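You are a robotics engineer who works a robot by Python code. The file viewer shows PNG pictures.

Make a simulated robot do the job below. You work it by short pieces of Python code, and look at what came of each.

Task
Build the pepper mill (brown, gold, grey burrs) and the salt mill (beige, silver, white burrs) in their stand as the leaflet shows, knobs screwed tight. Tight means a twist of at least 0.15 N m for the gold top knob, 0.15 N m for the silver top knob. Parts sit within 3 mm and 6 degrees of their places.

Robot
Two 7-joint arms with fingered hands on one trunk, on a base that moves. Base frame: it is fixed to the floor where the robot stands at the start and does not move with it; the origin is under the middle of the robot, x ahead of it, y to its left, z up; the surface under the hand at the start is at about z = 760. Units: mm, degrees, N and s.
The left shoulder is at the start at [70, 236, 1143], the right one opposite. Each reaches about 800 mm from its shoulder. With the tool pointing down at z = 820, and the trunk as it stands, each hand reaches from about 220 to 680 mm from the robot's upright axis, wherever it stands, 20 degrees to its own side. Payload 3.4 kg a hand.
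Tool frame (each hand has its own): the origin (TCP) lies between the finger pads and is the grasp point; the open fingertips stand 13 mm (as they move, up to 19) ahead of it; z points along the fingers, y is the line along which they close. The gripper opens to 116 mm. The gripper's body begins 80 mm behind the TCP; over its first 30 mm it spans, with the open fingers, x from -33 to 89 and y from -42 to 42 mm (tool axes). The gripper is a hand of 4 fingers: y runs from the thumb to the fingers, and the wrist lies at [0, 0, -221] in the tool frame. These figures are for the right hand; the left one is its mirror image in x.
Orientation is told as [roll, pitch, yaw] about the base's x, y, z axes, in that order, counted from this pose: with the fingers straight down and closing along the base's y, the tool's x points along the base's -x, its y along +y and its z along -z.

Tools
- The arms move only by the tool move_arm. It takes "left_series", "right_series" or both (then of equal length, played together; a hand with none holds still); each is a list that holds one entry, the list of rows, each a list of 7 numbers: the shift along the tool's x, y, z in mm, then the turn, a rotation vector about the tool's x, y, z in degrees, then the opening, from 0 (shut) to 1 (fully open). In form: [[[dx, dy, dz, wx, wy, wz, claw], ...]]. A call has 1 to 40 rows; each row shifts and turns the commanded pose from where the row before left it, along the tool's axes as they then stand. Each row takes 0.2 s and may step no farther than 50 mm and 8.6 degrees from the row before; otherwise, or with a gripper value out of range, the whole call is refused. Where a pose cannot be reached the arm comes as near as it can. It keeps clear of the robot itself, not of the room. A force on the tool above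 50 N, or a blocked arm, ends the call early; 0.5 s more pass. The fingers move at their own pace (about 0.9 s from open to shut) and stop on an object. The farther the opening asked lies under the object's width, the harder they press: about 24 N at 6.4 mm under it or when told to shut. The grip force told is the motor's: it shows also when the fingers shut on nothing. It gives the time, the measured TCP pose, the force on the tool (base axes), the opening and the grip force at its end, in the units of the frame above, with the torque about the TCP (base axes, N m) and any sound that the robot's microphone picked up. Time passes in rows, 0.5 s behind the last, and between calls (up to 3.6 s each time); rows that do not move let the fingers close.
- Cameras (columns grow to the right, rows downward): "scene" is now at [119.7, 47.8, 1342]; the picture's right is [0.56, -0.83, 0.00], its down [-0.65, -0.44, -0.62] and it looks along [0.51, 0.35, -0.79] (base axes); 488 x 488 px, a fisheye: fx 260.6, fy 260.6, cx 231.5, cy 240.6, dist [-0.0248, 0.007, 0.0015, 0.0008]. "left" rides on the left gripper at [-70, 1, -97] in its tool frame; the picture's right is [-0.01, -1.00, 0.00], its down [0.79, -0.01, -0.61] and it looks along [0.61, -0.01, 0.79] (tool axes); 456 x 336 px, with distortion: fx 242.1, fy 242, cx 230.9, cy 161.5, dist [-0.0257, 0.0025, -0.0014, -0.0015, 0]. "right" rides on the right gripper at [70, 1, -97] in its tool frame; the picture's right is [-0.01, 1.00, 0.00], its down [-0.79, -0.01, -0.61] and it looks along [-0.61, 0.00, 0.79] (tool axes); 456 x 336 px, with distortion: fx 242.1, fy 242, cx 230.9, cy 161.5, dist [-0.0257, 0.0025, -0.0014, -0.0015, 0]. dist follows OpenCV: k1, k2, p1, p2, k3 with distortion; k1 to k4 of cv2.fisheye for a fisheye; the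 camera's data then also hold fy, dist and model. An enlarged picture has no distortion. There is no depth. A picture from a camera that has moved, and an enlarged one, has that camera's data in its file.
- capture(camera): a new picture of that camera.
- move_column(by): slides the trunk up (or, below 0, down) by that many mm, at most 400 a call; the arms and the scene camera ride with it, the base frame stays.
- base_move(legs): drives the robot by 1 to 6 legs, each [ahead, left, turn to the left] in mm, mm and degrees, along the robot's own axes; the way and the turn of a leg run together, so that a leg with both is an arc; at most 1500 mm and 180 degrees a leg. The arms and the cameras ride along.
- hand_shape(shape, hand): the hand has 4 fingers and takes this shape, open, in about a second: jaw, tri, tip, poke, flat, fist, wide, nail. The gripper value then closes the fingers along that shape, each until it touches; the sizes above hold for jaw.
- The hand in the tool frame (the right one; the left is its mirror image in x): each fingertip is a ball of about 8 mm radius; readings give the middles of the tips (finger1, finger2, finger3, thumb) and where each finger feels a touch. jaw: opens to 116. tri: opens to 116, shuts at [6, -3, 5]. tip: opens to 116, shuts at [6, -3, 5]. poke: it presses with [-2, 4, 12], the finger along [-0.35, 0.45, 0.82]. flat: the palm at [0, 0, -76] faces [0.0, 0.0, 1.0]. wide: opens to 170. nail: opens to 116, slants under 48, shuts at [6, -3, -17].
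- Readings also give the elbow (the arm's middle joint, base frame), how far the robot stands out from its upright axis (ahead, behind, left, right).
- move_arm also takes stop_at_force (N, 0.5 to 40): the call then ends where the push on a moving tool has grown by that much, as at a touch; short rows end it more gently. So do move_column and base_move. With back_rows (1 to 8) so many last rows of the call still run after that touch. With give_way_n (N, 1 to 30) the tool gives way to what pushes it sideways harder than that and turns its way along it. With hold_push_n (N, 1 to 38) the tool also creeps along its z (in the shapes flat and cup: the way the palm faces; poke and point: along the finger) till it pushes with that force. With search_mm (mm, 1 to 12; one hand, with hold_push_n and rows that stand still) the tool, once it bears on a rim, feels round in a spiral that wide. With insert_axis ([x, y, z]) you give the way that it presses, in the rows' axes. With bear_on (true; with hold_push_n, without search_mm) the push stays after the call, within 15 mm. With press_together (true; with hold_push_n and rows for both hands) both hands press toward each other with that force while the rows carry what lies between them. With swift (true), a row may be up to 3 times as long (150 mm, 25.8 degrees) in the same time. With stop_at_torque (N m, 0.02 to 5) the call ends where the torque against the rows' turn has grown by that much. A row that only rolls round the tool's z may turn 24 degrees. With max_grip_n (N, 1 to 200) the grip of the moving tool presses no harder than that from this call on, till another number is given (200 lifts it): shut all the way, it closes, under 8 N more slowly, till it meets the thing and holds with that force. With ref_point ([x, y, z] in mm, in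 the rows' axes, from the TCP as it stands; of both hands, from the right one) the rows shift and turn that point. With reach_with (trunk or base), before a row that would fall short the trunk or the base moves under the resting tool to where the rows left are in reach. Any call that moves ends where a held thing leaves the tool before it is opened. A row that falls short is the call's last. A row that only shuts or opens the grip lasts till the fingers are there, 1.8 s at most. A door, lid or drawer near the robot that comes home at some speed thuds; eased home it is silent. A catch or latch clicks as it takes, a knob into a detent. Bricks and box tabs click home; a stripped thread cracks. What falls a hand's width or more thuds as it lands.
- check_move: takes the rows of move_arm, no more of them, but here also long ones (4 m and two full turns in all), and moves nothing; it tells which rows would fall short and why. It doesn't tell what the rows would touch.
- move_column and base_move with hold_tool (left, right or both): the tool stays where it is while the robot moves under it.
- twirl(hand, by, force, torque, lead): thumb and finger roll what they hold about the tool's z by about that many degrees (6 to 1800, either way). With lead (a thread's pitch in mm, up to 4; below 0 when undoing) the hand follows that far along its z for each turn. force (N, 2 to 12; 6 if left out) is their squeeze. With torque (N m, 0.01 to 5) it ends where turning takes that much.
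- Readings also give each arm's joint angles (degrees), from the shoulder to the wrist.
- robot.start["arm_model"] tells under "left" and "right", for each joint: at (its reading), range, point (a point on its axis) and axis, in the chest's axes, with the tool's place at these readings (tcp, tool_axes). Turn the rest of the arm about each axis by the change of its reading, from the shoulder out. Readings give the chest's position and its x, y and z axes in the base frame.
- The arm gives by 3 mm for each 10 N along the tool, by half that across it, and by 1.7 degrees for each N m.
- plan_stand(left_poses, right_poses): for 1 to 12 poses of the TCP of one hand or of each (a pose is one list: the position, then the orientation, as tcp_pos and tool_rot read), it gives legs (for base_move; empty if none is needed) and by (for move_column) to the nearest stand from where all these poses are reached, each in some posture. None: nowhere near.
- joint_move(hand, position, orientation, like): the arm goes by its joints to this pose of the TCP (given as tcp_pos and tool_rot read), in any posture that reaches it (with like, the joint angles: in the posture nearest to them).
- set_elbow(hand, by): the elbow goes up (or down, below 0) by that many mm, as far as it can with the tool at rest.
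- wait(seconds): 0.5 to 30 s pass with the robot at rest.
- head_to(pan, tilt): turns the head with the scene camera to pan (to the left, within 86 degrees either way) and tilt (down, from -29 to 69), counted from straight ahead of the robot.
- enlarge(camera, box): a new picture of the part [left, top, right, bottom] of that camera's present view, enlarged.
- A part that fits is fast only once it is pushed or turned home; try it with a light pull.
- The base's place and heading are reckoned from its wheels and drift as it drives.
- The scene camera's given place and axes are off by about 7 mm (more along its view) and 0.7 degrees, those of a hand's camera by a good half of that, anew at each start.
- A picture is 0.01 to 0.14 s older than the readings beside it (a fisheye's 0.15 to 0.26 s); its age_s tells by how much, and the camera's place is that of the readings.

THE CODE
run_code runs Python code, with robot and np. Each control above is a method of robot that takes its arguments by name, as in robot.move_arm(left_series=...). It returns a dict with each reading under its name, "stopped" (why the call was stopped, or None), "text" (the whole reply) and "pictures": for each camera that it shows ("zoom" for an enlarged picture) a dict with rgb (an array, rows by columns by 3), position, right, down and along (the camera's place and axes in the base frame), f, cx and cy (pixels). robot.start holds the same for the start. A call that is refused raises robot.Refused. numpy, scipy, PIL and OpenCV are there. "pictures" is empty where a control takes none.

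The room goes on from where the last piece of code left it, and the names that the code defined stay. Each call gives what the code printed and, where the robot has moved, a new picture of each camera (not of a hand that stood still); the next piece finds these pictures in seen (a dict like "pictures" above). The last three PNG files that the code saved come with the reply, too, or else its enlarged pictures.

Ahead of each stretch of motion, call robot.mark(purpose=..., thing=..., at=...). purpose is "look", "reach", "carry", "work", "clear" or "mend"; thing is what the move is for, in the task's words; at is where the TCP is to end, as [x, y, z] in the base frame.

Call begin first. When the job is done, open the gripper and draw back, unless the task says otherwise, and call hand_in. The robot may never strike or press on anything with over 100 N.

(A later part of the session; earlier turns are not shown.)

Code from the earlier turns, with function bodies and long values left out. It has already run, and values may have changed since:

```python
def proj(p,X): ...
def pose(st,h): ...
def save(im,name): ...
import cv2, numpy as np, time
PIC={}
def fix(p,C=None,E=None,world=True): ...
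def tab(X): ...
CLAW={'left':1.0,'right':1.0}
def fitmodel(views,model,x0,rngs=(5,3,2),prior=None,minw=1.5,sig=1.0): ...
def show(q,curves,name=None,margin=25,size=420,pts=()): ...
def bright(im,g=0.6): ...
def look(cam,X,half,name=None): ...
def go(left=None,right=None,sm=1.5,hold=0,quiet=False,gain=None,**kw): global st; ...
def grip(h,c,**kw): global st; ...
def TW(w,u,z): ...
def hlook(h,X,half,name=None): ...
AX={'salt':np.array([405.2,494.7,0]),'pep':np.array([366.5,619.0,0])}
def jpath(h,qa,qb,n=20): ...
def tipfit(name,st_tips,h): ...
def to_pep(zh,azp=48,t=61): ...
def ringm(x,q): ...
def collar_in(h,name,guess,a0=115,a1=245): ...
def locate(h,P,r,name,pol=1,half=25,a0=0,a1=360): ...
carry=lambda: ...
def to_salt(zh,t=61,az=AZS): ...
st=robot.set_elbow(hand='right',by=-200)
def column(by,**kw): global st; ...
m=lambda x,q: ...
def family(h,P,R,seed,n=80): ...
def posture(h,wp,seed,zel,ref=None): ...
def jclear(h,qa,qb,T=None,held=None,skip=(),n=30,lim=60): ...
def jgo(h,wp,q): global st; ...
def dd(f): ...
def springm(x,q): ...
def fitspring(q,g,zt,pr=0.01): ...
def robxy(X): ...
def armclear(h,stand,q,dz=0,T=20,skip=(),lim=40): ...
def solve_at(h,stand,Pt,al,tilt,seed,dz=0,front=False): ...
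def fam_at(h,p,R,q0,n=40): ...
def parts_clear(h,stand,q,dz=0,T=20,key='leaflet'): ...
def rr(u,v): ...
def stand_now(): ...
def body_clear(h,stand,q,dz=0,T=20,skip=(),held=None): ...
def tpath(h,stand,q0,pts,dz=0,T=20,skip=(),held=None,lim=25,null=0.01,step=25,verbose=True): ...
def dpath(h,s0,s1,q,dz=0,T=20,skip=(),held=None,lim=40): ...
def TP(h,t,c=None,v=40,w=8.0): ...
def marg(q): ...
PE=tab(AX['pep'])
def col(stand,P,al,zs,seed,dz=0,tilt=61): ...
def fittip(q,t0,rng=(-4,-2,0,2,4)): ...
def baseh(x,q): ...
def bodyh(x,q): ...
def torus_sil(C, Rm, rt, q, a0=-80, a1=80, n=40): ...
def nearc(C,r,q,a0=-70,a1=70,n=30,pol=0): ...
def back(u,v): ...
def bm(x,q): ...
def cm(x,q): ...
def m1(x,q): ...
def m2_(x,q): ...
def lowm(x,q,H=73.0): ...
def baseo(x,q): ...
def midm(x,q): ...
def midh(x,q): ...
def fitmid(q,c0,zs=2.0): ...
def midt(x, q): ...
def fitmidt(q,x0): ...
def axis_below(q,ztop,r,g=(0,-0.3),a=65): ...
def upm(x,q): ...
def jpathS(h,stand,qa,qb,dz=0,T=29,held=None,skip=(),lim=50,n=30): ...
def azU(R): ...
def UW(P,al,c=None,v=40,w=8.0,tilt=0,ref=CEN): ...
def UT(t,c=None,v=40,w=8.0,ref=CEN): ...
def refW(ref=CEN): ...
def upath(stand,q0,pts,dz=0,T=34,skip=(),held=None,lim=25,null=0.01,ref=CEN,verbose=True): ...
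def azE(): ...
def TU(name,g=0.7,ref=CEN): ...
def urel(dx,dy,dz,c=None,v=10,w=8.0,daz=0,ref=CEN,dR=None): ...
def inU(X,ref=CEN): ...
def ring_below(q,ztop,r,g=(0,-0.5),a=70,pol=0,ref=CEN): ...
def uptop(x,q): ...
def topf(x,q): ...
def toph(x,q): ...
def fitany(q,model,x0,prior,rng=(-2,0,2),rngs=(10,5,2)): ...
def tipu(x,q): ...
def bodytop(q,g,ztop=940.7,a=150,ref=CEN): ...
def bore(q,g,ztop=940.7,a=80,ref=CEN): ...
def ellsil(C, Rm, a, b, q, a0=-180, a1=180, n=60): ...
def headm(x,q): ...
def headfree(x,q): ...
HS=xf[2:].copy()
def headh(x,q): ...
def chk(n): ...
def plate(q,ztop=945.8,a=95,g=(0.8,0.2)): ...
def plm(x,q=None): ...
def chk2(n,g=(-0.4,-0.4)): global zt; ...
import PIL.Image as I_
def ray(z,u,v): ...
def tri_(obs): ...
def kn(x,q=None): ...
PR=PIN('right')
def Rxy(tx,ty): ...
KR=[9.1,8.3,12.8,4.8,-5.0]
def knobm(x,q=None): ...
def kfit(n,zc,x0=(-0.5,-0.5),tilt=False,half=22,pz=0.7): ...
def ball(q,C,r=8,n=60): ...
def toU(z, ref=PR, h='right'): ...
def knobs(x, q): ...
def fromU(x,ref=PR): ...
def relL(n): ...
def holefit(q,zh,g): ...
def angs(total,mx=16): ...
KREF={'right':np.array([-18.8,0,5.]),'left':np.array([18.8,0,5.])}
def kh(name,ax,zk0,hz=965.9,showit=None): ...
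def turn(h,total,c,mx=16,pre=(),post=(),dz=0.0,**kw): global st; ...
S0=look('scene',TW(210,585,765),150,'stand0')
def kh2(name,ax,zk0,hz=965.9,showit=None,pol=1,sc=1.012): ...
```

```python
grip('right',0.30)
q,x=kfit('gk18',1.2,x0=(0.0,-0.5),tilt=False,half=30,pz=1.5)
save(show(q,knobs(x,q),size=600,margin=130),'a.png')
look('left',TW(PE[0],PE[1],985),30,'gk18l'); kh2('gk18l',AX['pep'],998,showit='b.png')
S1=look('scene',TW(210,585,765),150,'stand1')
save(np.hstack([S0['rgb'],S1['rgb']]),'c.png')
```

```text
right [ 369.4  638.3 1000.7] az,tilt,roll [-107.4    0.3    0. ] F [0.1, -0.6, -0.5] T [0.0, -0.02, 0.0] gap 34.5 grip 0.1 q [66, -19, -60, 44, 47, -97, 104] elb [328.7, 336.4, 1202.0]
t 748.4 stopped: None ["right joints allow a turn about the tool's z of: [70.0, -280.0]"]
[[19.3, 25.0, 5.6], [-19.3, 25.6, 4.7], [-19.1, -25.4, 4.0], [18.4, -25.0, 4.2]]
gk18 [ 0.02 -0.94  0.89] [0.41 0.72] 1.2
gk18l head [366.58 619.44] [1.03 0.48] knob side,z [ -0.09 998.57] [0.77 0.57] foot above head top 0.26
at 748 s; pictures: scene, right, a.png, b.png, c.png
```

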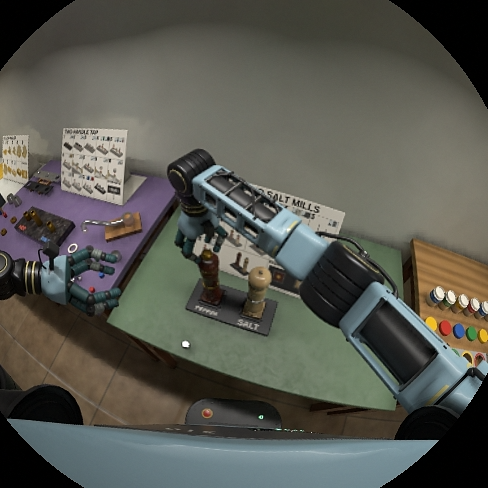

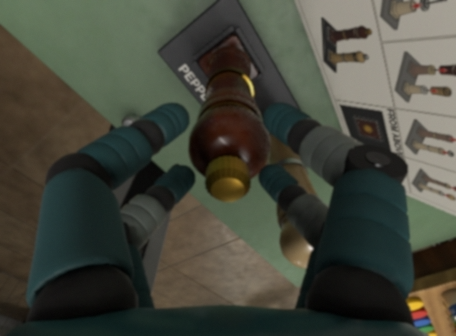

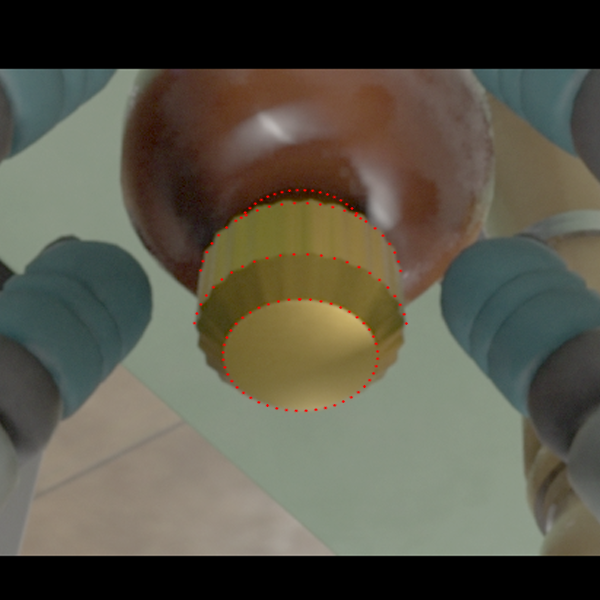

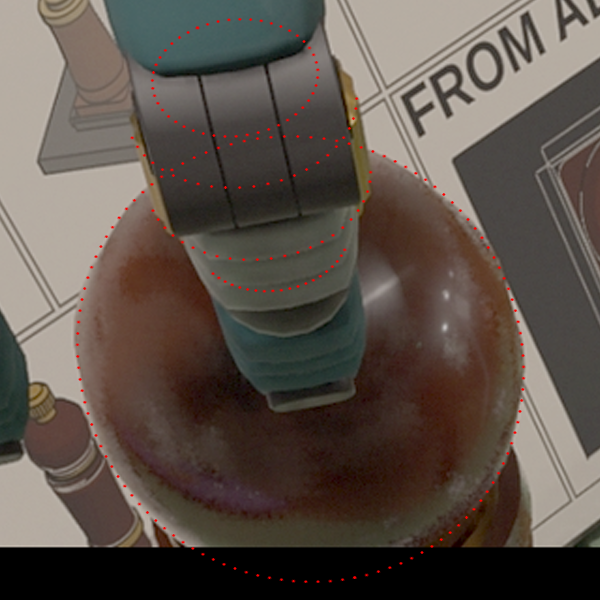

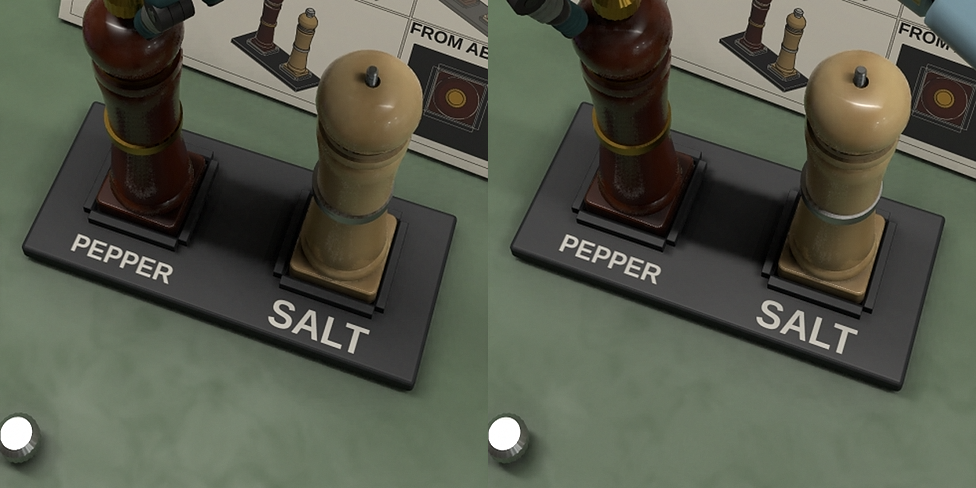

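```python
def tzread(h):
    m=pose(st,h);Pm=m[0]+m[1]@KREF[h]
    F=np.array(st[h+'_wrist_force']);return (np.array(st[h+'_wrist_torque'])+np.cross((m[0]-Pm)/1000,F))[2]
def tighten(h,pre,steps=(12,10,10,10),goal=0.23):
    global st
    log=[];T=0
    for i,s_ in enumerate(steps):
        dn=turn(h,s_,0.0,mx=3.5,dz=0.15,pre=pre if i==0 else (),stop_at_torque=float(max(0.04,goal+0.02-T)),max_grip_n=200)
        T2=tzread(h); log.append((dn,T2,st['pictures'],st['stopped']))
        if T2>=goal or st['stopped'] and T2>goal-0.04 or (i>0 and T2<T+0.005): break
        T=T2
    rd=[]
    st=robot.wait(seconds=0.5); rd.append(tzread(h))
    print('torques',[round(l[1],3) for l in log],np.round(rd,3))
    grip(h,0.30)
    return log
log=tighten('right',[[-0.7,0.4,0,0,0,0,0.26],[0,0,0,0,0,0,0.0]])
S2=look('scene',TW(210,585,765),150,'stand2')
save(np.hstack([S1['rgb'],S2['rgb']]),'c.png')
ims=[np.array(I_.fromarray(np.asarray(l[2]['right']['rgb']).astype(np.uint8)[100:240,160:300]).resize((350,350),I_.BICUBIC)) for l in log if 'right' in l[2]]
if ims: save(bright(np.hstack(ims),0.6),'a.png')
```

```text
right turned 12.0 axis meas [209.6 648.8 995.7] F [-1.5 -0.6 -1.2] Tz 0.189 gap 6.6 grip 24.1 q [66, -19, -58, 44, 45, -98, 114] t 755.4 None
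   touch [None, [-18.7, 12.0, 4.5], [-17.5, -11.8, 4.2], None] []
right turned 10.0 axis meas [209.9 646.7 994.9] F [-1.3  0.3  0. ] Tz 0.173 gap 6.6 grip 23.9 q [65, -18, -56, 45, 43, -99, 124] t 756.9 None
   touch [None, [-19.5, 12.5, 4.1], [-17.4, -11.6, 4.6], None] []
torques [np.float64(0.189), np.float64(0.173)] [0.17]
right [375.4 633.8 999.9] az,tilt,roll [-115.36    0.41    0.1 ] F [-0.7, -0.2, 0.3] T [0.0, -0.02, 0.0] gap 35.0 grip 0.1 q [65, -18, -56, 45, 43, -99, 124] elb [328.8, 334.7, 1198.8]
t 759.2 stopped: None ["right joints allow a turn about the tool's z of: [50.0, -300.0]"]
[[19.1, 24.9, 4.0], [-19.4, 25.2, 5.3], [-19.1, -26.1, 5.4], [18.9, -24.8, 4.5]]
at 759 s; pictures: scene, right, c.png
```

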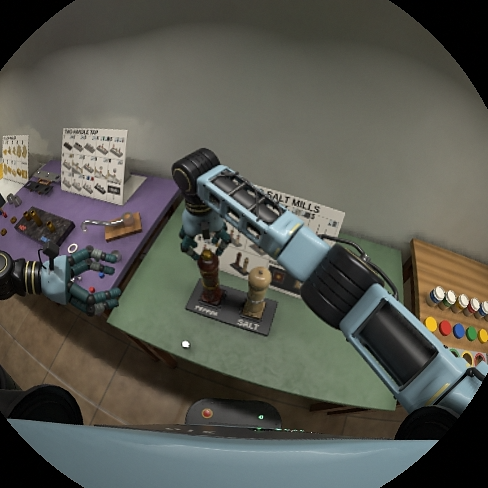

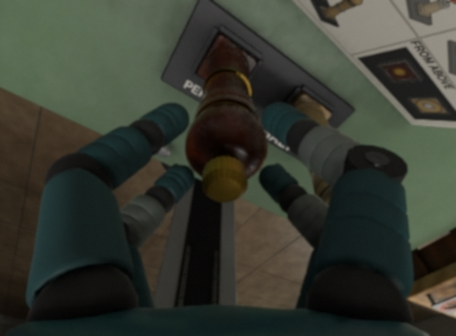

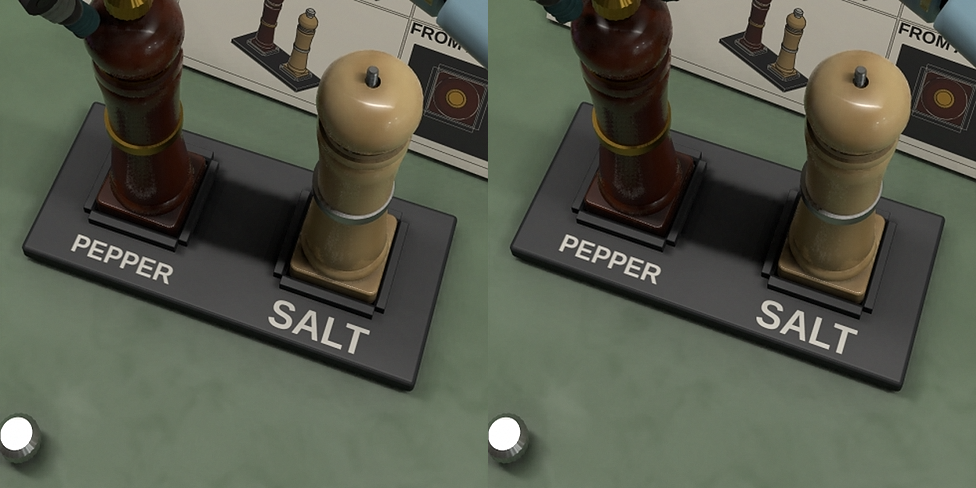

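```python
from scipy.ndimage import map_coordinates, gaussian_filter
q,x=kfit('gk19',1.0,x0=(0.5,0.5),tilt=False,half=22,pz=1.5)
def knurl(name,x,ref=PR,hand_az=None):
    q=TU(name,0.5,ref); g=np.asarray(q['rgb']).astype(float)
    A=np.radians(np.arange(-180,180,0.5)); Rr=np.arange(10.5,14.5,0.05)
    P=np.array([[x[0]+r*np.cos(a_),x[1]+r*np.sin(a_),x[2]+KR[3]] for r in Rr for a_ in A])
    uv=proj(q,P)
    im=np.stack([map_coordinates(g[...,k],[uv[:,1],uv[:,0]],order=1) for k in range(3)],-1).reshape(len(Rr),len(A),3)
    return im
x18=[0.02,-0.94,0.89]
i1=knurl('gk18',x18); i2=knurl('gk19',x)
im=np.vstack([i1,np.zeros((4,720,3)),i2]).clip(0,255).astype(np.uint8)
I_.fromarray(im).resize((1440,im.shape[0]*3),I_.BICUBIC).save('a.png')
print(PIC['gk18']['est'][1][:,0],PIC['gk19']['est'][1][:,0],azU(PIC['gk18']['est'][1]),azU(PIC['gk19']['est'][1]))
```

```text
gk19 [0.   0.86 1.19] [0.52 0.66] 1.0
[ 0.3   0.95 -0.  ] [ 0.63  0.77 -0.  ] (np.float64(72.59997375407049), np.float64(0.15294255527120554)) (np.float64(50.75998713519113), np.float64(0.23200305870818858))
at 759 s; pictures: a.png
```

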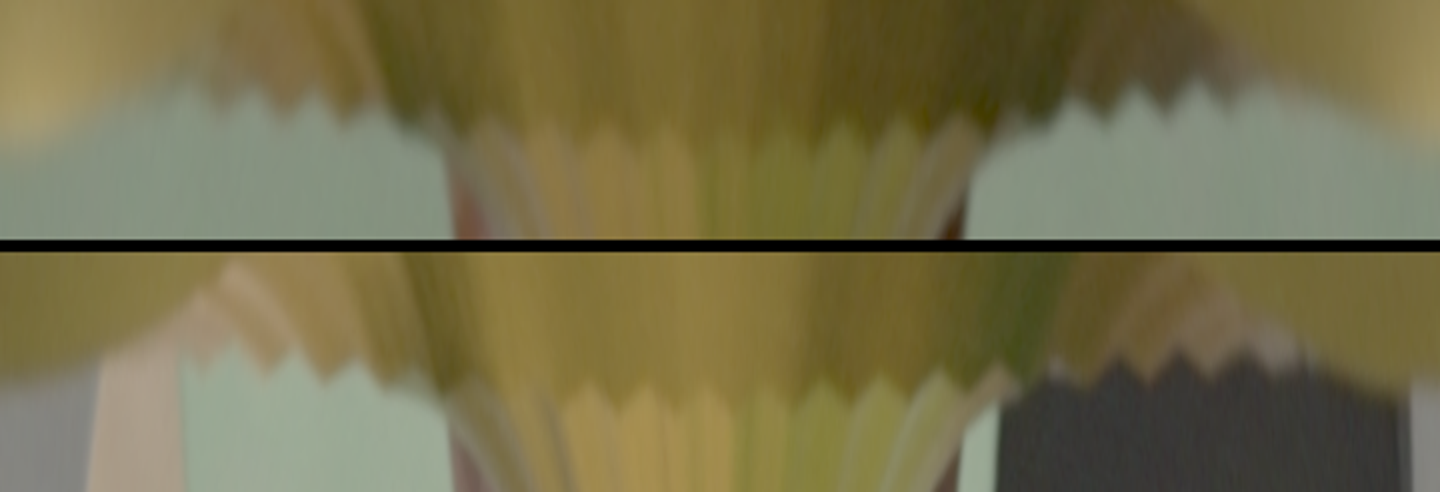

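```python
r=robot.capture(camera='right'); print([k for k in r if k not in('pictures','text')])
B=[]
for i in range(8):
    st=robot.wait(seconds=0.5); B.append(list(st['right_wrist_force'])+list(st['right_wrist_torque'])+[tzread('right')])
B=np.array(B); print(np.round(B,3)); print(np.round(B.mean(0),3),np.round(B.std(0),3))
print(st['text'][:1500])
```

```text
['stopped', 'taken']
[[ 0.5   0.2   0.1  -0.01 -0.01 -0.03 -0.04]
 [ 0.2  -1.1  -0.5  -0.02  0.   -0.01 -0.03]
 [-0.3  -0.4  -0.6  -0.01  0.01  0.02  0.02]
 [ 1.2  -1.1  -1.3   0.01  0.    0.03 -0.  ]
 [ 0.3  -0.3   0.1  -0.01  0.01 -0.02 -0.03]
 [ 0.1   0.4  -0.6   0.    0.01 -0.02 -0.02]
 [ 0.4   0.6   0.6   0.    0.01  0.    0.  ]
 [-0.6  -0.1  -1.1  -0.03  0.02  0.    0.01]]
[ 0.23 -0.23 -0.41 -0.01  0.01 -0.   -0.01] [0.5  0.59 0.6  0.01 0.01 0.02 0.02]
clock: 763.3
left_tcp_pos: [154.7, 672.4, 1100.5]
left_tool_rot: [-0.3, -61.1, -32.0]
left_wrist_force: [0.9, -0.4, 0.0]
left_mean force: [0.18, 0.31, 0.19]
left_wrist_torque: [0.0, 0.02, 0.0]
left_finger_gap: 57.5
left_grasp_force: 0.0
left_shape: jaw
left_fingertips: [[-18.7, 36.7, 3.5], [19.4, 35.9, 5.2], [19.8, -37.5, 5.0], [-19.3, -36.5, 4.9]]
left_joint angles: [66.8, 115.3, -90.5, 133.8, 152.7, -40.8, -1.3]
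left_elbow: [-275.0, 683.9, 1325.4]
right_tcp_pos: [375.4, 633.8, 999.9]
right_tool_rot: [0.1, -0.4, -129.4]
right_wrist_force: [-0.6, -0.1, -1.1]
right_mean force: [0.07, 0.17, -0.25]
right_wrist_torque: [-0.03, 0.02, 0.0]
right_finger_gap: 35.0
right_grasp_force: 0.0
right_shape: tip
right_fingertips: [[19.1, 24.9, 4.0], [-19.1, 24.7, 4.7], [-19.1, -26.1, 5.4], [18.9, -24.8, 4.5]]
right_joint angles: [64.9, -18.5, -56.4, 44.8, 43.4, -98.7, 124.1]
right_elbow: [328.8, 334.7, 1198.8]
trunk travel left (down, up): [-799.0, 141.0]
robot x, y, heading: [2.5, 277.7, 32.6]
stands out: [603.0, 263.0, 557.0, 300.0]
chest position: [3.2, 278.1, 1292.0]
chest axes: [[0.8421, 0.5393, -0.002], [-0.5393, 0.8421, -0.002], [0.0006, 0.0028, 1.0]]
head pan, tilt: [5.0, 52.0]
at 763 s; pictures: scene
```

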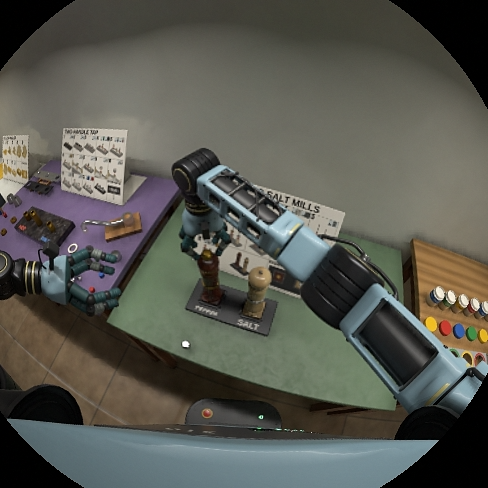

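```python
robot.mark(purpose="work",thing="gold top knob",at=[round(float(v)) for v in TW(PE[0]+19,PE[1],1000)])
dn=turn('right',32,0.0,mx=5,dz=0.3,pre=[[-0.5,-1.2,0,0,0,0,0.26],[0,0,0,0,0,0,0.0]],stop_at_torque=0.26,max_grip_n=200)
rd=[(st['right_wrist_torque'][2],round(tzread('right'),3))]
pg=robot.capture(camera='right')['pictures']['right']
for i in range(2):
    st=robot.wait(seconds=0.5); rd.append((st['right_wrist_torque'][2],round(tzread('right'),3),st['right_mean force'],st['right_touch']))
grip('right',0.30)
print(rd)
q,x20=kfit('gk20',1.0,x0=(0.3,-0.3),tilt=False,half=22,pz=1.5)
i3=knurl('gk20',x20)
im=np.vstack([i2,np.zeros((4,720,3)),i3]).clip(0,255).astype(np.uint8)
I_.fromarray(im).resize((1440,im.shape[0]*3),I_.BICUBIC).save('a.png')
print(azU(PIC['gk19']['est'][1]),azU(PIC['gk20']['est'][1]))
save(bright(np.array(I_.fromarray(np.asarray(pg['rgb']).astype(np.uint8)[100:240,160:300]).resize((560,560),I_.BICUBIC)),0.6),'b.png')
S3=look('scene',TW(210,585,765),150,'stand3'); save(np.hstack([S2['rgb'],S3['rgb']]),'c.png')
```

```text
right turned 32.0 axis meas [207.9 647.9 996.7] F [-1.1  0.7  1.5] Tz 0.029 gap 0.0 grip 8.4 q [62, -18, -52, 49, 38, -102, 155] t 770.7 None
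   touch [None, [-13.1, 5.2, 4.1], None, None] []
Traceback (most recent call last):
  File "code285", line 6, in <module>
    st=robot.wait(seconds=0.5); rd.append((st['right_wrist_torque'][2],round(tzread('right'),3),st['right_mean force'],st['right_touch']))
                                                                                                                       ~~^^^^^^^^^^^^^^^
KeyError: 'right_touch'
at 771 s; pictures: scene, right
```

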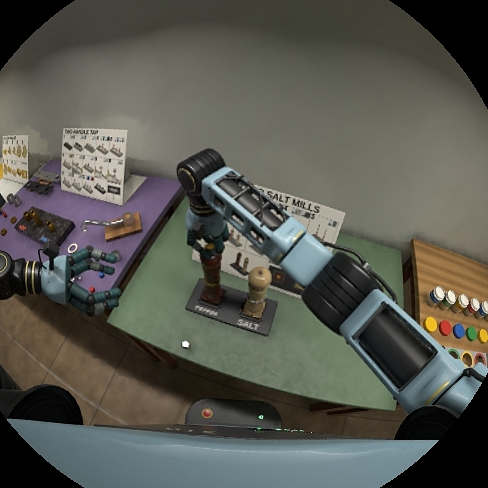

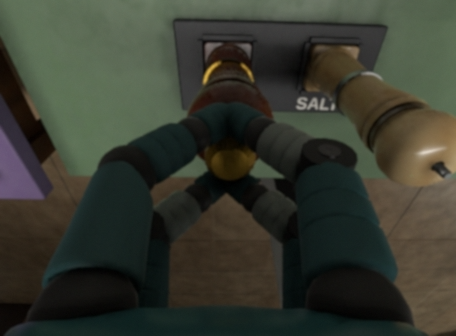

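```python
print(st['right_fingertips'],st['right_wrist_force'],st.get('right_mean force'),st['right_finger_gap'],st['right_grasp_force'])
q,x=kfit('gk21',1.0,x0=(17,-0.5),tilt=True,half=40,pz=2)
save(show(q,knobs(x,q),size=600,margin=130),'a.png')
zl=look('left',TW(PE[0],PE[1],880),150,'gk21l'); save(bright(zl['rgb'],0.6),'b.png')
S3=look('scene',TW(210,640,800),90,'stand3'); save(bright(S3['rgb'],0.7),'c.png')
```

```text
[[18.6, 3.5, 5.9], [-19.4, 2.2, 3.0], [-18.8, -4.3, 4.1], [18.8, -3.3, 4.0]] [-0.2, 0.7, -0.4] [-0.24, 0.29, -0.28] 0.0 16.5
gk21 [17.78 -2.16  2.65  7.08 -0.27] [0.37 0.71] 1.0
at 771 s; pictures: a.png, b.png, c.png
```

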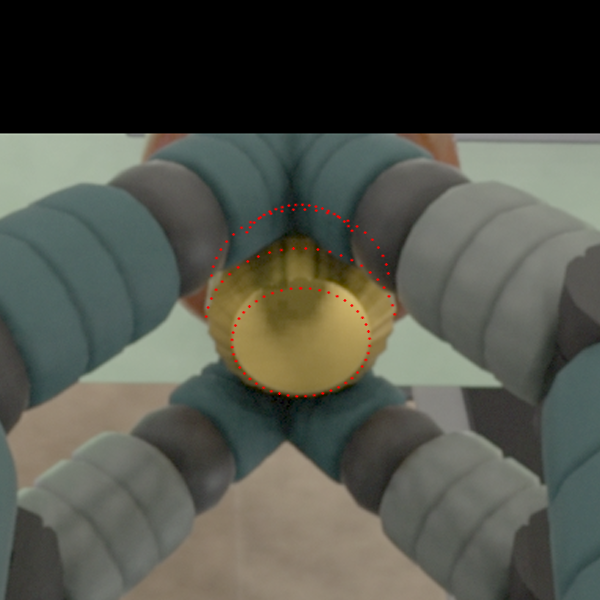

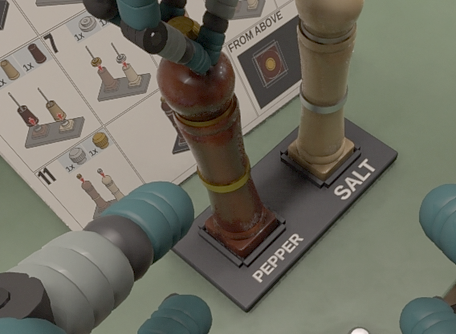

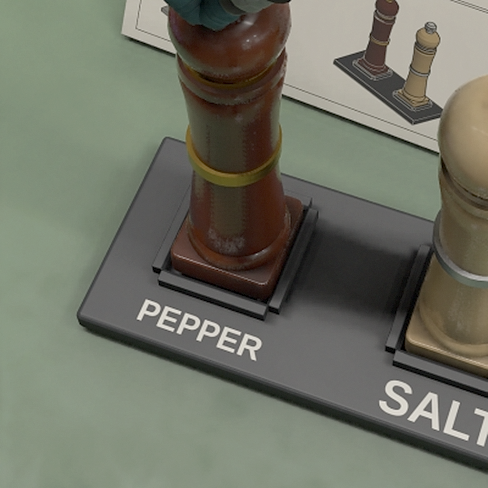

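```python
robot.mark(purpose="mend",thing="pepper mill",at=[round(float(v)) for v in TW(PE[0],PE[1],1001)])
CLAW['right']=0.0
print(tab(refW(PR)),tab(refW()),azE())
go(right=[urel(-15.8,-0.5,0.5,v=2.2,ref=PR)],hold=1,max_grip_n=8)
grip('right',0.3)
print(tab(refW()))
q,x22=kfit('gk22',1.0,x0=(18.5,-0.5),tilt=False,half=40,pz=1.5)
hlook('right',refW()+np.array([0,0,1]),22,'gk22'); q=TU('gk22',0.5,PR)
x22,e=fitany(q,knobm,x22,[5,5,1.5],rng=(-1,0,1),rngs=(10,6,3)); print(x22,e)
i3=knurl('gk22',x22)
im=np.vstack([i2,np.zeros((4,720,3)),i3]).clip(0,255).astype(np.uint8)
I_.fromarray(im).resize((1440,im.shape[0]*3),I_.BICUBIC).save('a.png')
print(azU(PIC['gk19']['est'][1]),azU(PIC['gk22']['est'][1]))
S3=look('scene',TW(210,585,765),150,'stand3'); save(np.hstack([S2['rgb'],S3['rgb']]),'c.png')
look('left',TW(PE[0],PE[1],985),30,'gk22l'); kh2('gk22l',AX['pep'],998,showit='b.png')
```

```text
[208.54 647.94 995.83] [227.53 648.27 995.81] 18.748044999668288
right meas-cmd [ 0.17 -0.18 -1.21] [-0.01 -0.17  0.05]
right [ 365.   620.4 1000.1] az,tilt,roll [-52.77   0.32   0.3 ] F [-0.8, 0.2, 0.3] T [0.0, 0.0, 0.02] gap 0.0 grip 5.4 q [60, -16, -54, 55, 40, -103, 159] elb [331.1, 316.9, 1175.0]
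t 773.7 stopped: None ['right_touch: [-, [-12.2, 5.2, 1.8], [-11.3, -0.4, 3.6], -]', "right joints allow a turn about the tool's z of: [10.0, -340.0]"]
right [ 365.1  620.4 1000.4] az,tilt,roll [-71.2   0.3   0.3] F [-1.2, -0.7, -0.8] T [0.03, 0.01, -0.03] gap 38.3 grip 0.0 q [60, -16, -54, 55, 40, -103, 159] elb [331.8, 318.8, 1174.7]
t 775.2 stopped: None ['right_touch: [[12.0, 27.5, 2.3], [-11.7, 30.1, 2.0], -, -]', "right joints allow a turn about the tool's z of: [10.0, -340.0]"]
[[18.7, 29.7, 4.2], [-18.9, 30.0, 4.7], [-18.3, -25.3, 4.4], [19.1, -24.6, 4.8]]
[211.78 647.44 996.01]
gk22 [17.78  6.19  1.26] [0.6  0.62] 1.0
[18.15  4.47  2.68] (0.24433116948581884, 0.7608695652173914)
(np.float64(50.75998713519113), np.float64(0.23200305870818858)) (np.float64(18.761016452247667), np.float64(0.25206038522923246))
gk22l head [367.82 619.16] [0.8 0.6] knob side,z [  0.1  997.65] [0.71 0.61] foot above head top -0.67
at 777 s; pictures: scene, right, a.png, c.png, b.png
```

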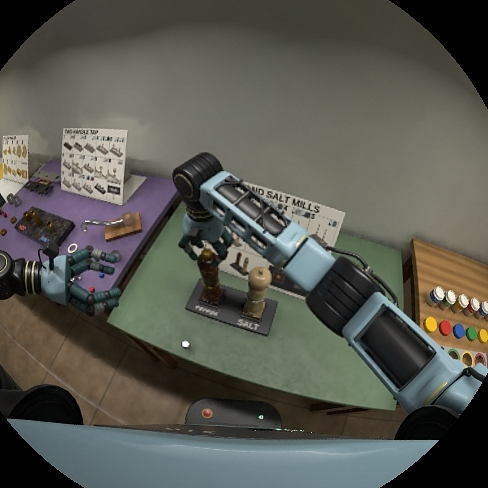

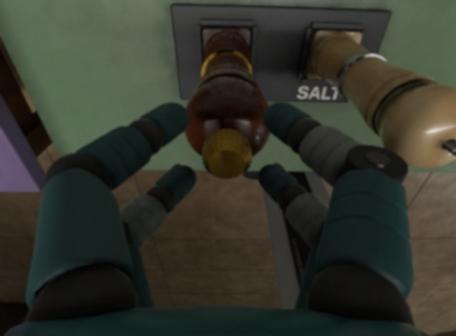

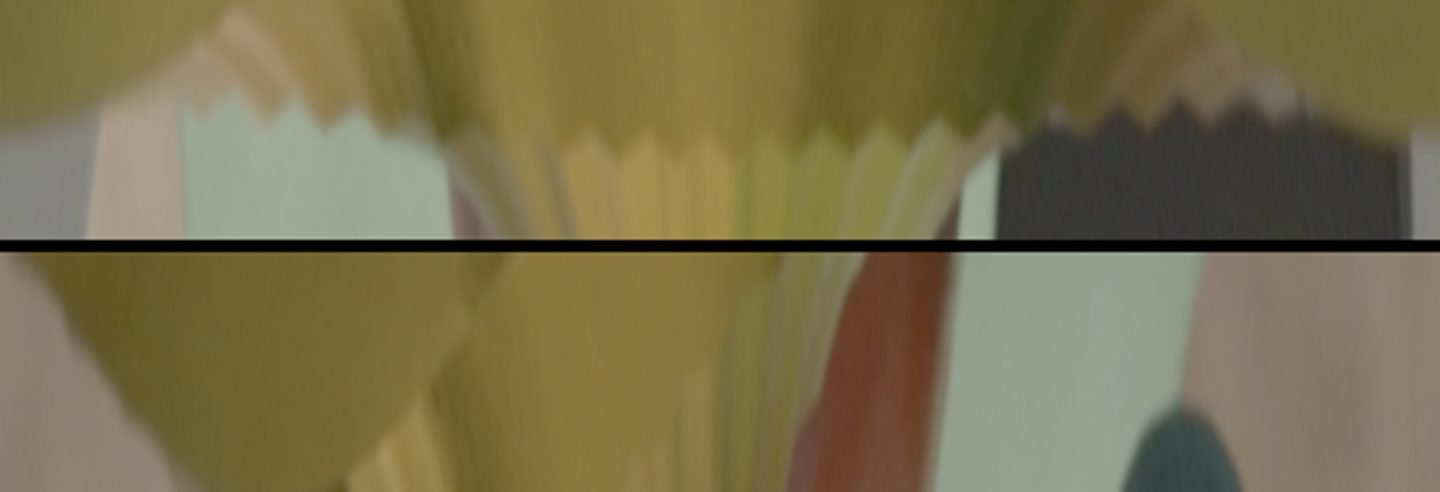

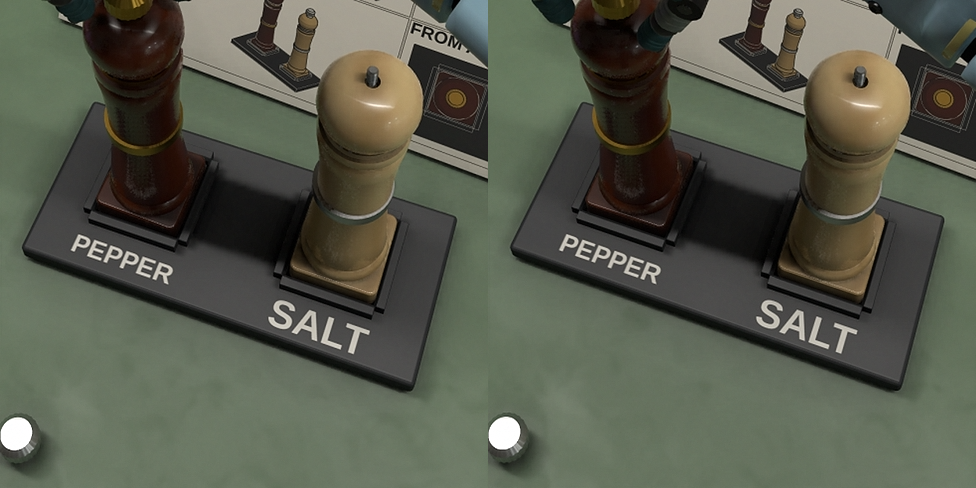

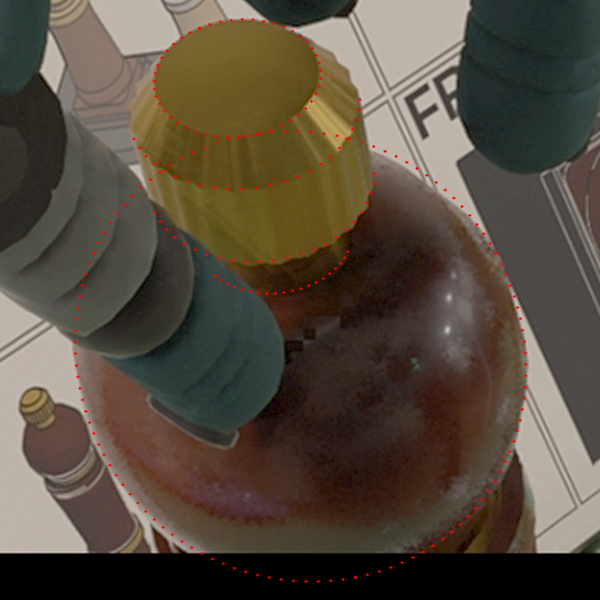

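```python
q=TU('gk22',0.5,PR)
res=[]
for gx in (16,18,20):
    for gy in (-2,-0.5,1):
        x_,e=fitmodel([q],knobm,[gx,gy,2],(10,6,3),prior=np.array([5,5,1.5])); res.append((e[0]-e[1],x_,e))
res.sort(key=lambda r:r[0]); print([(np.round(r[1],2),np.round(r[2],2)) for r in res[:4]])
x22=res[0][1]
save(show(q,knobm(x22),size=600,margin=100),'b.png')
i3=knurl('gk22',x22)
im=np.vstack([i2,np.zeros((4,720,3)),i3]).clip(0,255).astype(np.uint8)
I_.fromarray(im).resize((1440,im.shape[0]*3),I_.BICUBIC).save('a.png')
```

```text
[(array([17.15, -0.64,  0.82]), array([0.58, 0.68])), (array([17.06, -0.66,  0.61]), array([0.61, 0.7 ])), (array([17.06, -0.66,  0.62]), array([0.62, 0.7 ])), (array([17.07, -0.66,  0.63]), array([0.62, 0.7 ]))]
at 777 s; pictures: b.png, a.png
```

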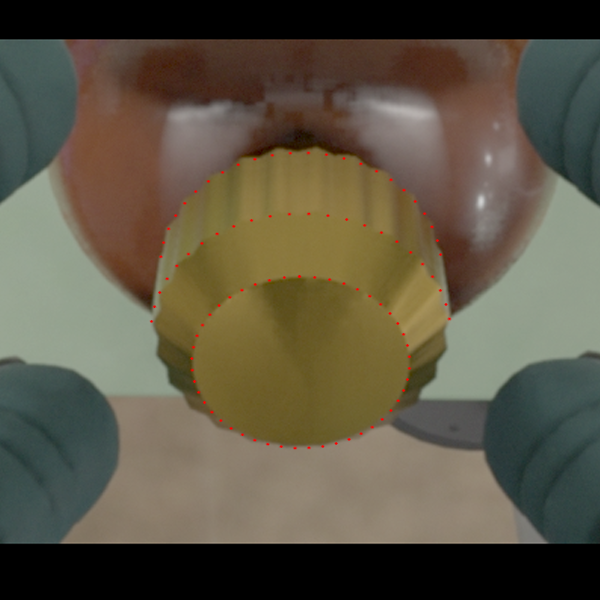

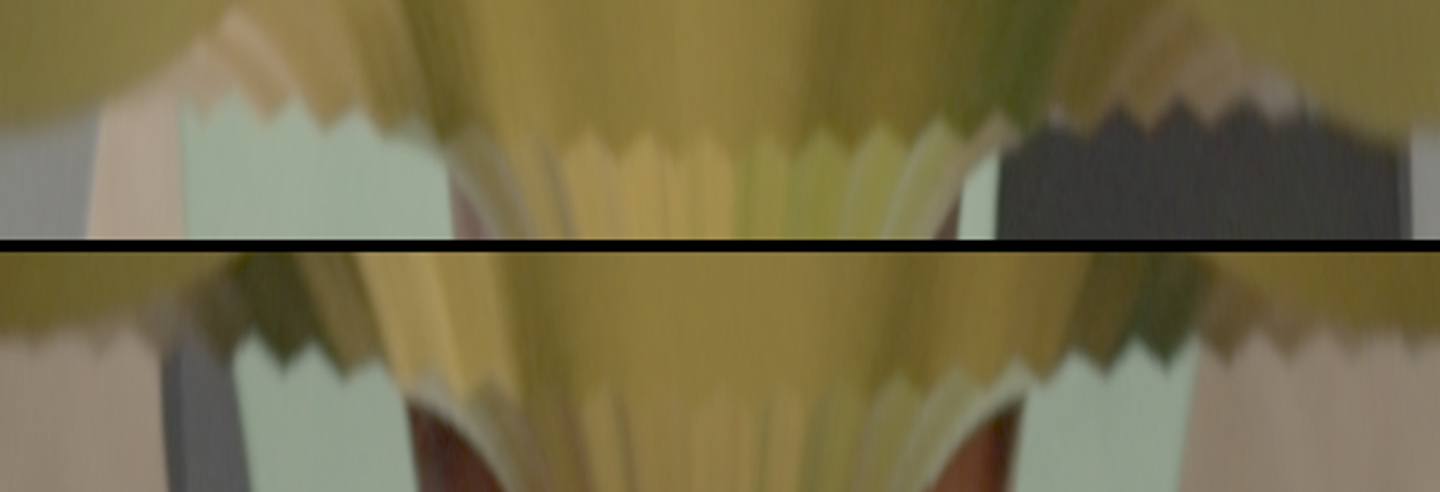

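```python
robot.mark(purpose="reach",thing="gold top knob",at=[round(float(v)) for v in TW(PE[0]+15,PE[1]+11,1001)])
kx,ky=17.1,-0.1
W=[]
for f,c_ in ((0.33,0.38),(0.66,0.36),(1.0,0.28)):
    # keep the knob on the tool's x line while the hand slides and turns back
    ref_=PR+np.array([kx*(1-f),0,0])
    W.append(urel(kx*f+(0) if False else 0,0,0,ref=PR))
W=[]
for f,c_ in ((0.33,0.38),(0.66,0.36),(1.0,0.28)):
    da=33*f; r_=kx*(1-f)
    W.append(urel(kx-r_*np.cos(np.radians(da)),ky-r_*np.sin(np.radians(da)),0.3*f,c=c_,v=4,w=6,daz=da,ref=PR))
go(right=W,hold=2)
q,x=kfit('gk23',0.5,x0=(0.0,-0.5),tilt=False,half=22,pz=1.5)
save(show(q,knobs(x,q),size=600,margin=130),'a.png')
```

```text
right meas-cmd [0.25 0.85 1.49] [ 0.02  0.31 -0.06]
right [ 375.1  635.6 1002.8] az,tilt,roll [-128.3    0.2    0. ] F [-0.2, 0.3, 0.7] T [0.0, 0.0, 0.01] gap 32.0 grip 0.0 q [65, -18, -57, 45, 44, -98, 123] elb [326.6, 335.1, 1198.0]
t 779.1 stopped: None ["right joints allow a turn about the tool's z of: [50.0, -300.0]"]
gk23 [-0.67 -0.26 -0.57] [0.6  0.65] 0.5
at 779 s; pictures: scene, right, a.png
```

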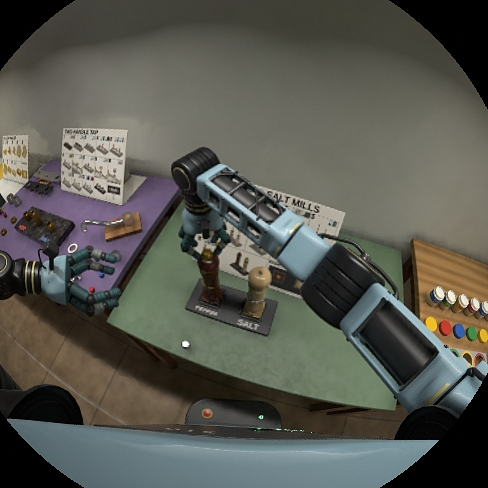

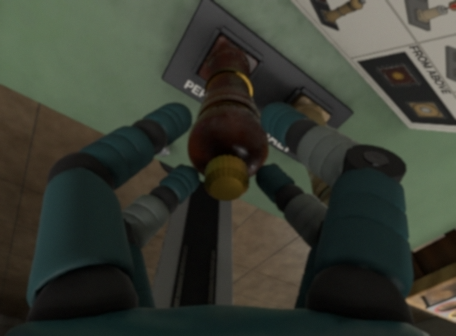

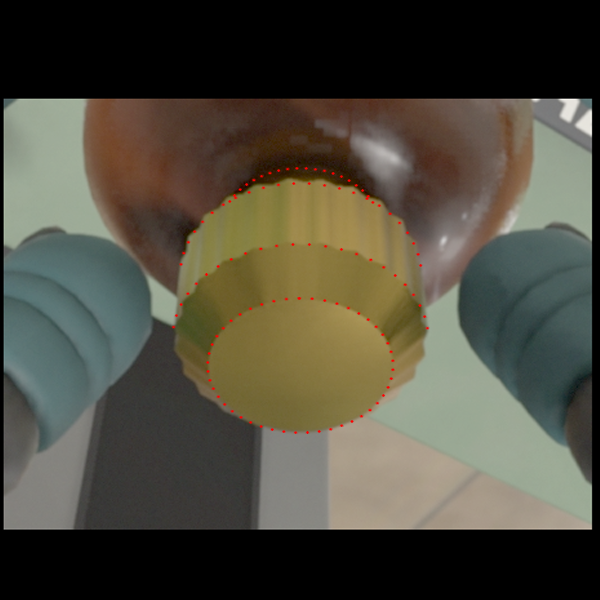

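```python
go(right=[urel(-0.7,0.2,-0.9,v=1.5,c=0.25,ref=PR)],hold=2)
q,x24=kfit('gk24',0.5,x0=(0.0,-0.5),tilt=False,half=22,pz=1.5)
save(show(q,knobs(x24,q),size=600,margin=130),'a.png')
i4=knurl('gk24',x24)
```

```text
right meas-cmd [-0.12 -0.53 -0.38] [ 0.09  0.17 -0.05]
right [ 374.2  634.  1000.4] az,tilt,roll [-128.3    0.1    0. ] F [-0.5, 0.2, -0.2] T [-0.03, 0.0, 0.0] gap 28.3 grip 0.1 q [65, -18, -57, 45, 44, -99, 124] elb [329.5, 332.0, 1197.6]
t 780.4 stopped: None ["right joints allow a turn about the tool's z of: [50.0, -300.0]"]
gk24 [ 0.39 -0.09  1.23] [0.53 0.71] 0.5
at 780 s; pictures: scene, right, a.png
```

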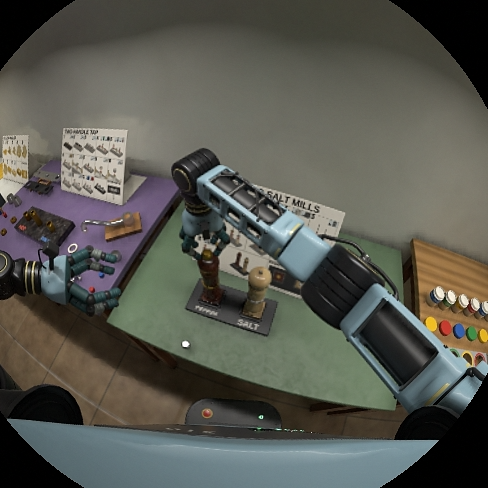

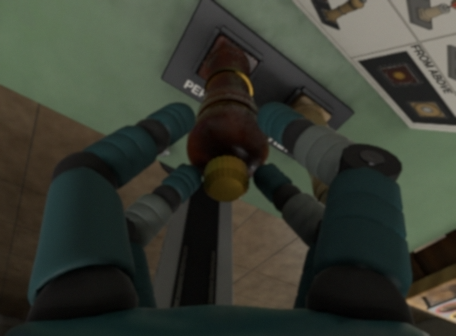

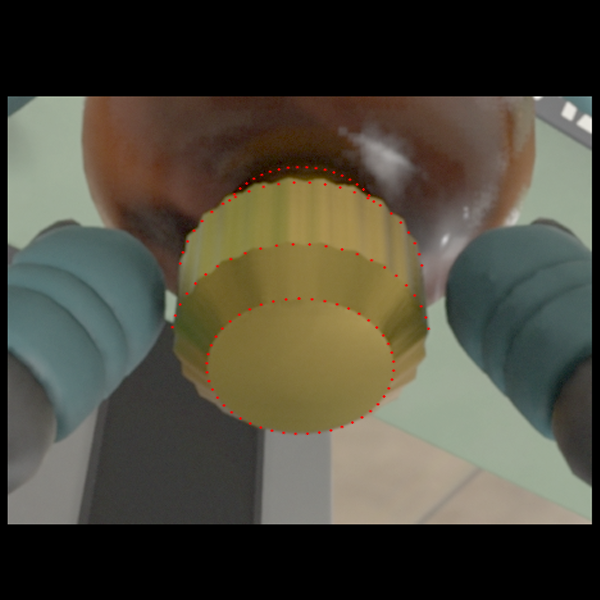

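```python
robot.mark(purpose="work",thing="gold top knob",at=[round(float(v)) for v in st['right_tcp_pos']])
def tighten(h,steps=(6,4,4,3),goal=0.25,pre=([0,0,0,0,0,0,0.0],)):
    global st
    log=[]
    try:
        for i,s_ in enumerate(steps):
            turn(h,s_,0.0,mx=6,dz=0.0,pre=pre if i==0 else (),max_grip_n=200)
            T=tzread(h); tc=[t for t in (st.get(h+'_touch') or []) if t]
            log.append((s_,round(T,3),st[h+'_wrist_torque'][2],tc,robot.capture(camera=h)['pictures'][h]['rgb']))
            if T>=goal or len(tc)<2 or abs(abs(np.mean([t[0] for t in tc]))-18.6)>1.6: break
        st=robot.wait(seconds=0.5); print('held',round(tzread(h),3),st[h+'_wrist_torque'],st.get(h+'_mean force'))
    finally:
        grip(h,0.30)
    return log
log=tighten('right')
print([l[:3] for l in log])
ims=[np.array(I_.fromarray(np.asarray(l[4]).astype(np.uint8)[130:230,178:278]).resize((350,350),I_.BICUBIC)) for l in log]
save(bright(np.hstack(ims),0.55),'b.png')
q,x25=kfit('gk25',1.0,x0=(0.3,-0.3),tilt=False,half=22,pz=1.5)
i5=knurl('gk25',x25)
im=np.vstack([i2,np.zeros((4,720,3)),i4,np.zeros((4,720,3)),i5]).clip(0,255).astype(np.uint8)
I_.fromarray(im).resize((1440,im.shape[0]*3),I_.BICUBIC).save('a.png')
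print([azU(PIC[n]['est'][1])[0] for n in ('gk19','gk24','gk25')])
```

```text
right turned 6.0 axis meas [209.8 647.6 994.8] F [-0.4  0.3 -0.8] Tz 0.119 gap 5.9 grip 24.0 q [64, -18, -56, 46, 43, -99, 129] t 783.1 None
   touch [None, [-19.0, 12.7, 3.7], [-18.4, -12.7, 4.8], None] []
right turned 4.0 axis meas [209.2 646.4 995.1] F [-0.3  0.1 -0.6] Tz 0.025 gap 5.9 grip 23.4 q [64, -18, -55, 47, 42, -99, 133] t 784.0 None
   touch [None, [-16.9, 13.1, 3.4], [-16.8, -11.1, 3.9], None] []
held 0.018 [0.05, -0.05, 0.01] [-0.59, -0.23, -0.57]
right [ 376.7  631.3 1000.4] az,tilt,roll [-29.67   0.32   0.3 ] F [-0.8, -0.7, 0.5] T [0.04, -0.02, 0.03] gap 35.7 grip 0.0 q [64, -18, -55, 47, 42, -99, 133] elb [331.8, 331.1, 1194.1]
t 785.6 stopped: None ["right joints allow a turn about the tool's z of: [40.0, -310.0]"]
[[19.5, 25.4, 4.6], [-18.5, 25.6, 3.5], [-19.3, -25.7, 4.9], [18.9, -24.9, 3.8]]
[(6, np.float64(0.119), 0.11), (4, np.float64(0.025), 0.02)]
gk25 [0.81 0.09 1.2 ] [0.6  0.65] 1.0
[np.float64(50.75998713519113), np.float64(51.73425644150105), np.float64(41.79391392939405)]
at 786 s; pictures: scene, right, b.png, a.png
```

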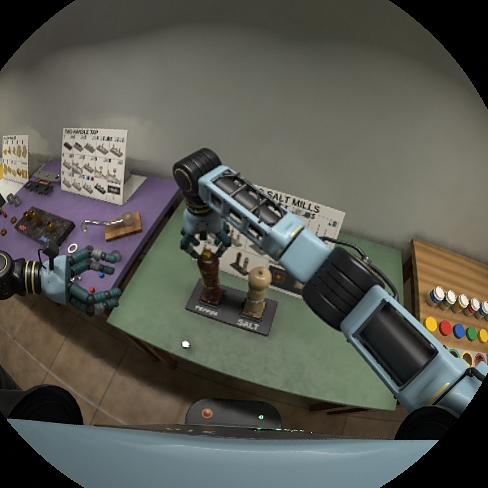

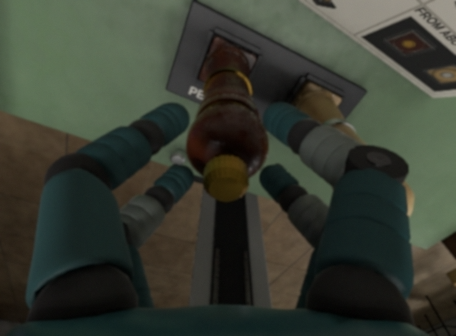

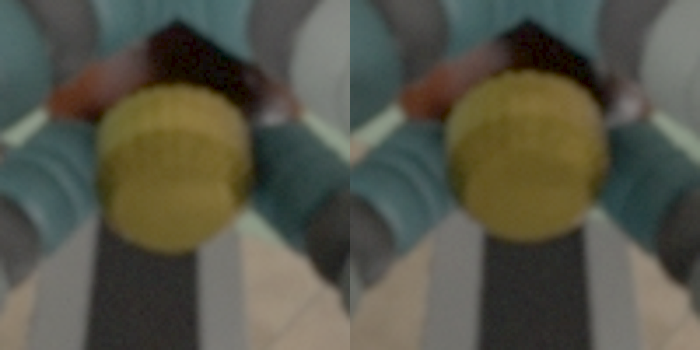

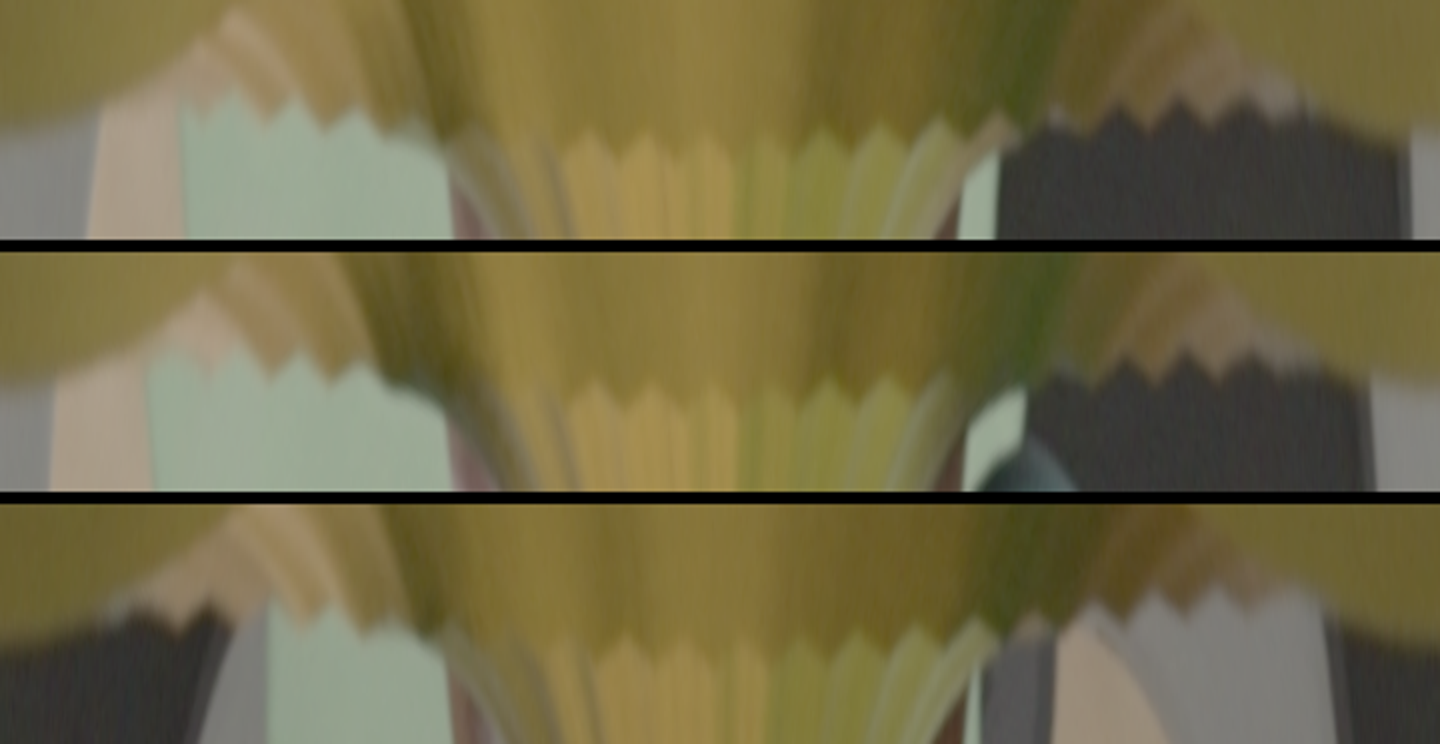

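```python
robot.mark(purpose="reach",thing="gold top knob",at=[round(float(v)) for v in TW(PE[0]+13,PE[1]+14,1001)])
go(right=[urel(0.7,0.5,0.1,v=2,w=7,c=0.26,daz=21.5,ref=PR)],hold=2)
q,x26=kfit('gk26',1.0,x0=(0.1,-0.5),tilt=False,half=22,pz=1.0)
print(azE())
save(show(q,knobs(x26,q),size=600,margin=130),'a.png')
i6=knurl('gk26',x26)
```

```text
right meas-cmd [ 0.62 -0.81  1.37] [-0.28  0.13 -0.09]
right [ 371.9  636.4 1001.9] az,tilt,roll [-83.11   0.36   0.2 ] F [0.4, -0.2, 0.8] T [0.0, 0.04, -0.01] gap 29.1 grip 0.1 q [65, -19, -57, 44, 44, -98, 112] elb [329.1, 331.9, 1199.4]
t 787.3 stopped: None ["right joints allow a turn about the tool's z of: [60.0, -290.0]"]
gk26 [-0.02 -0.44  0.56] [0.62 0.65] 1.0
63.2704415132925
at 787 s; pictures: scene, right, a.png
```

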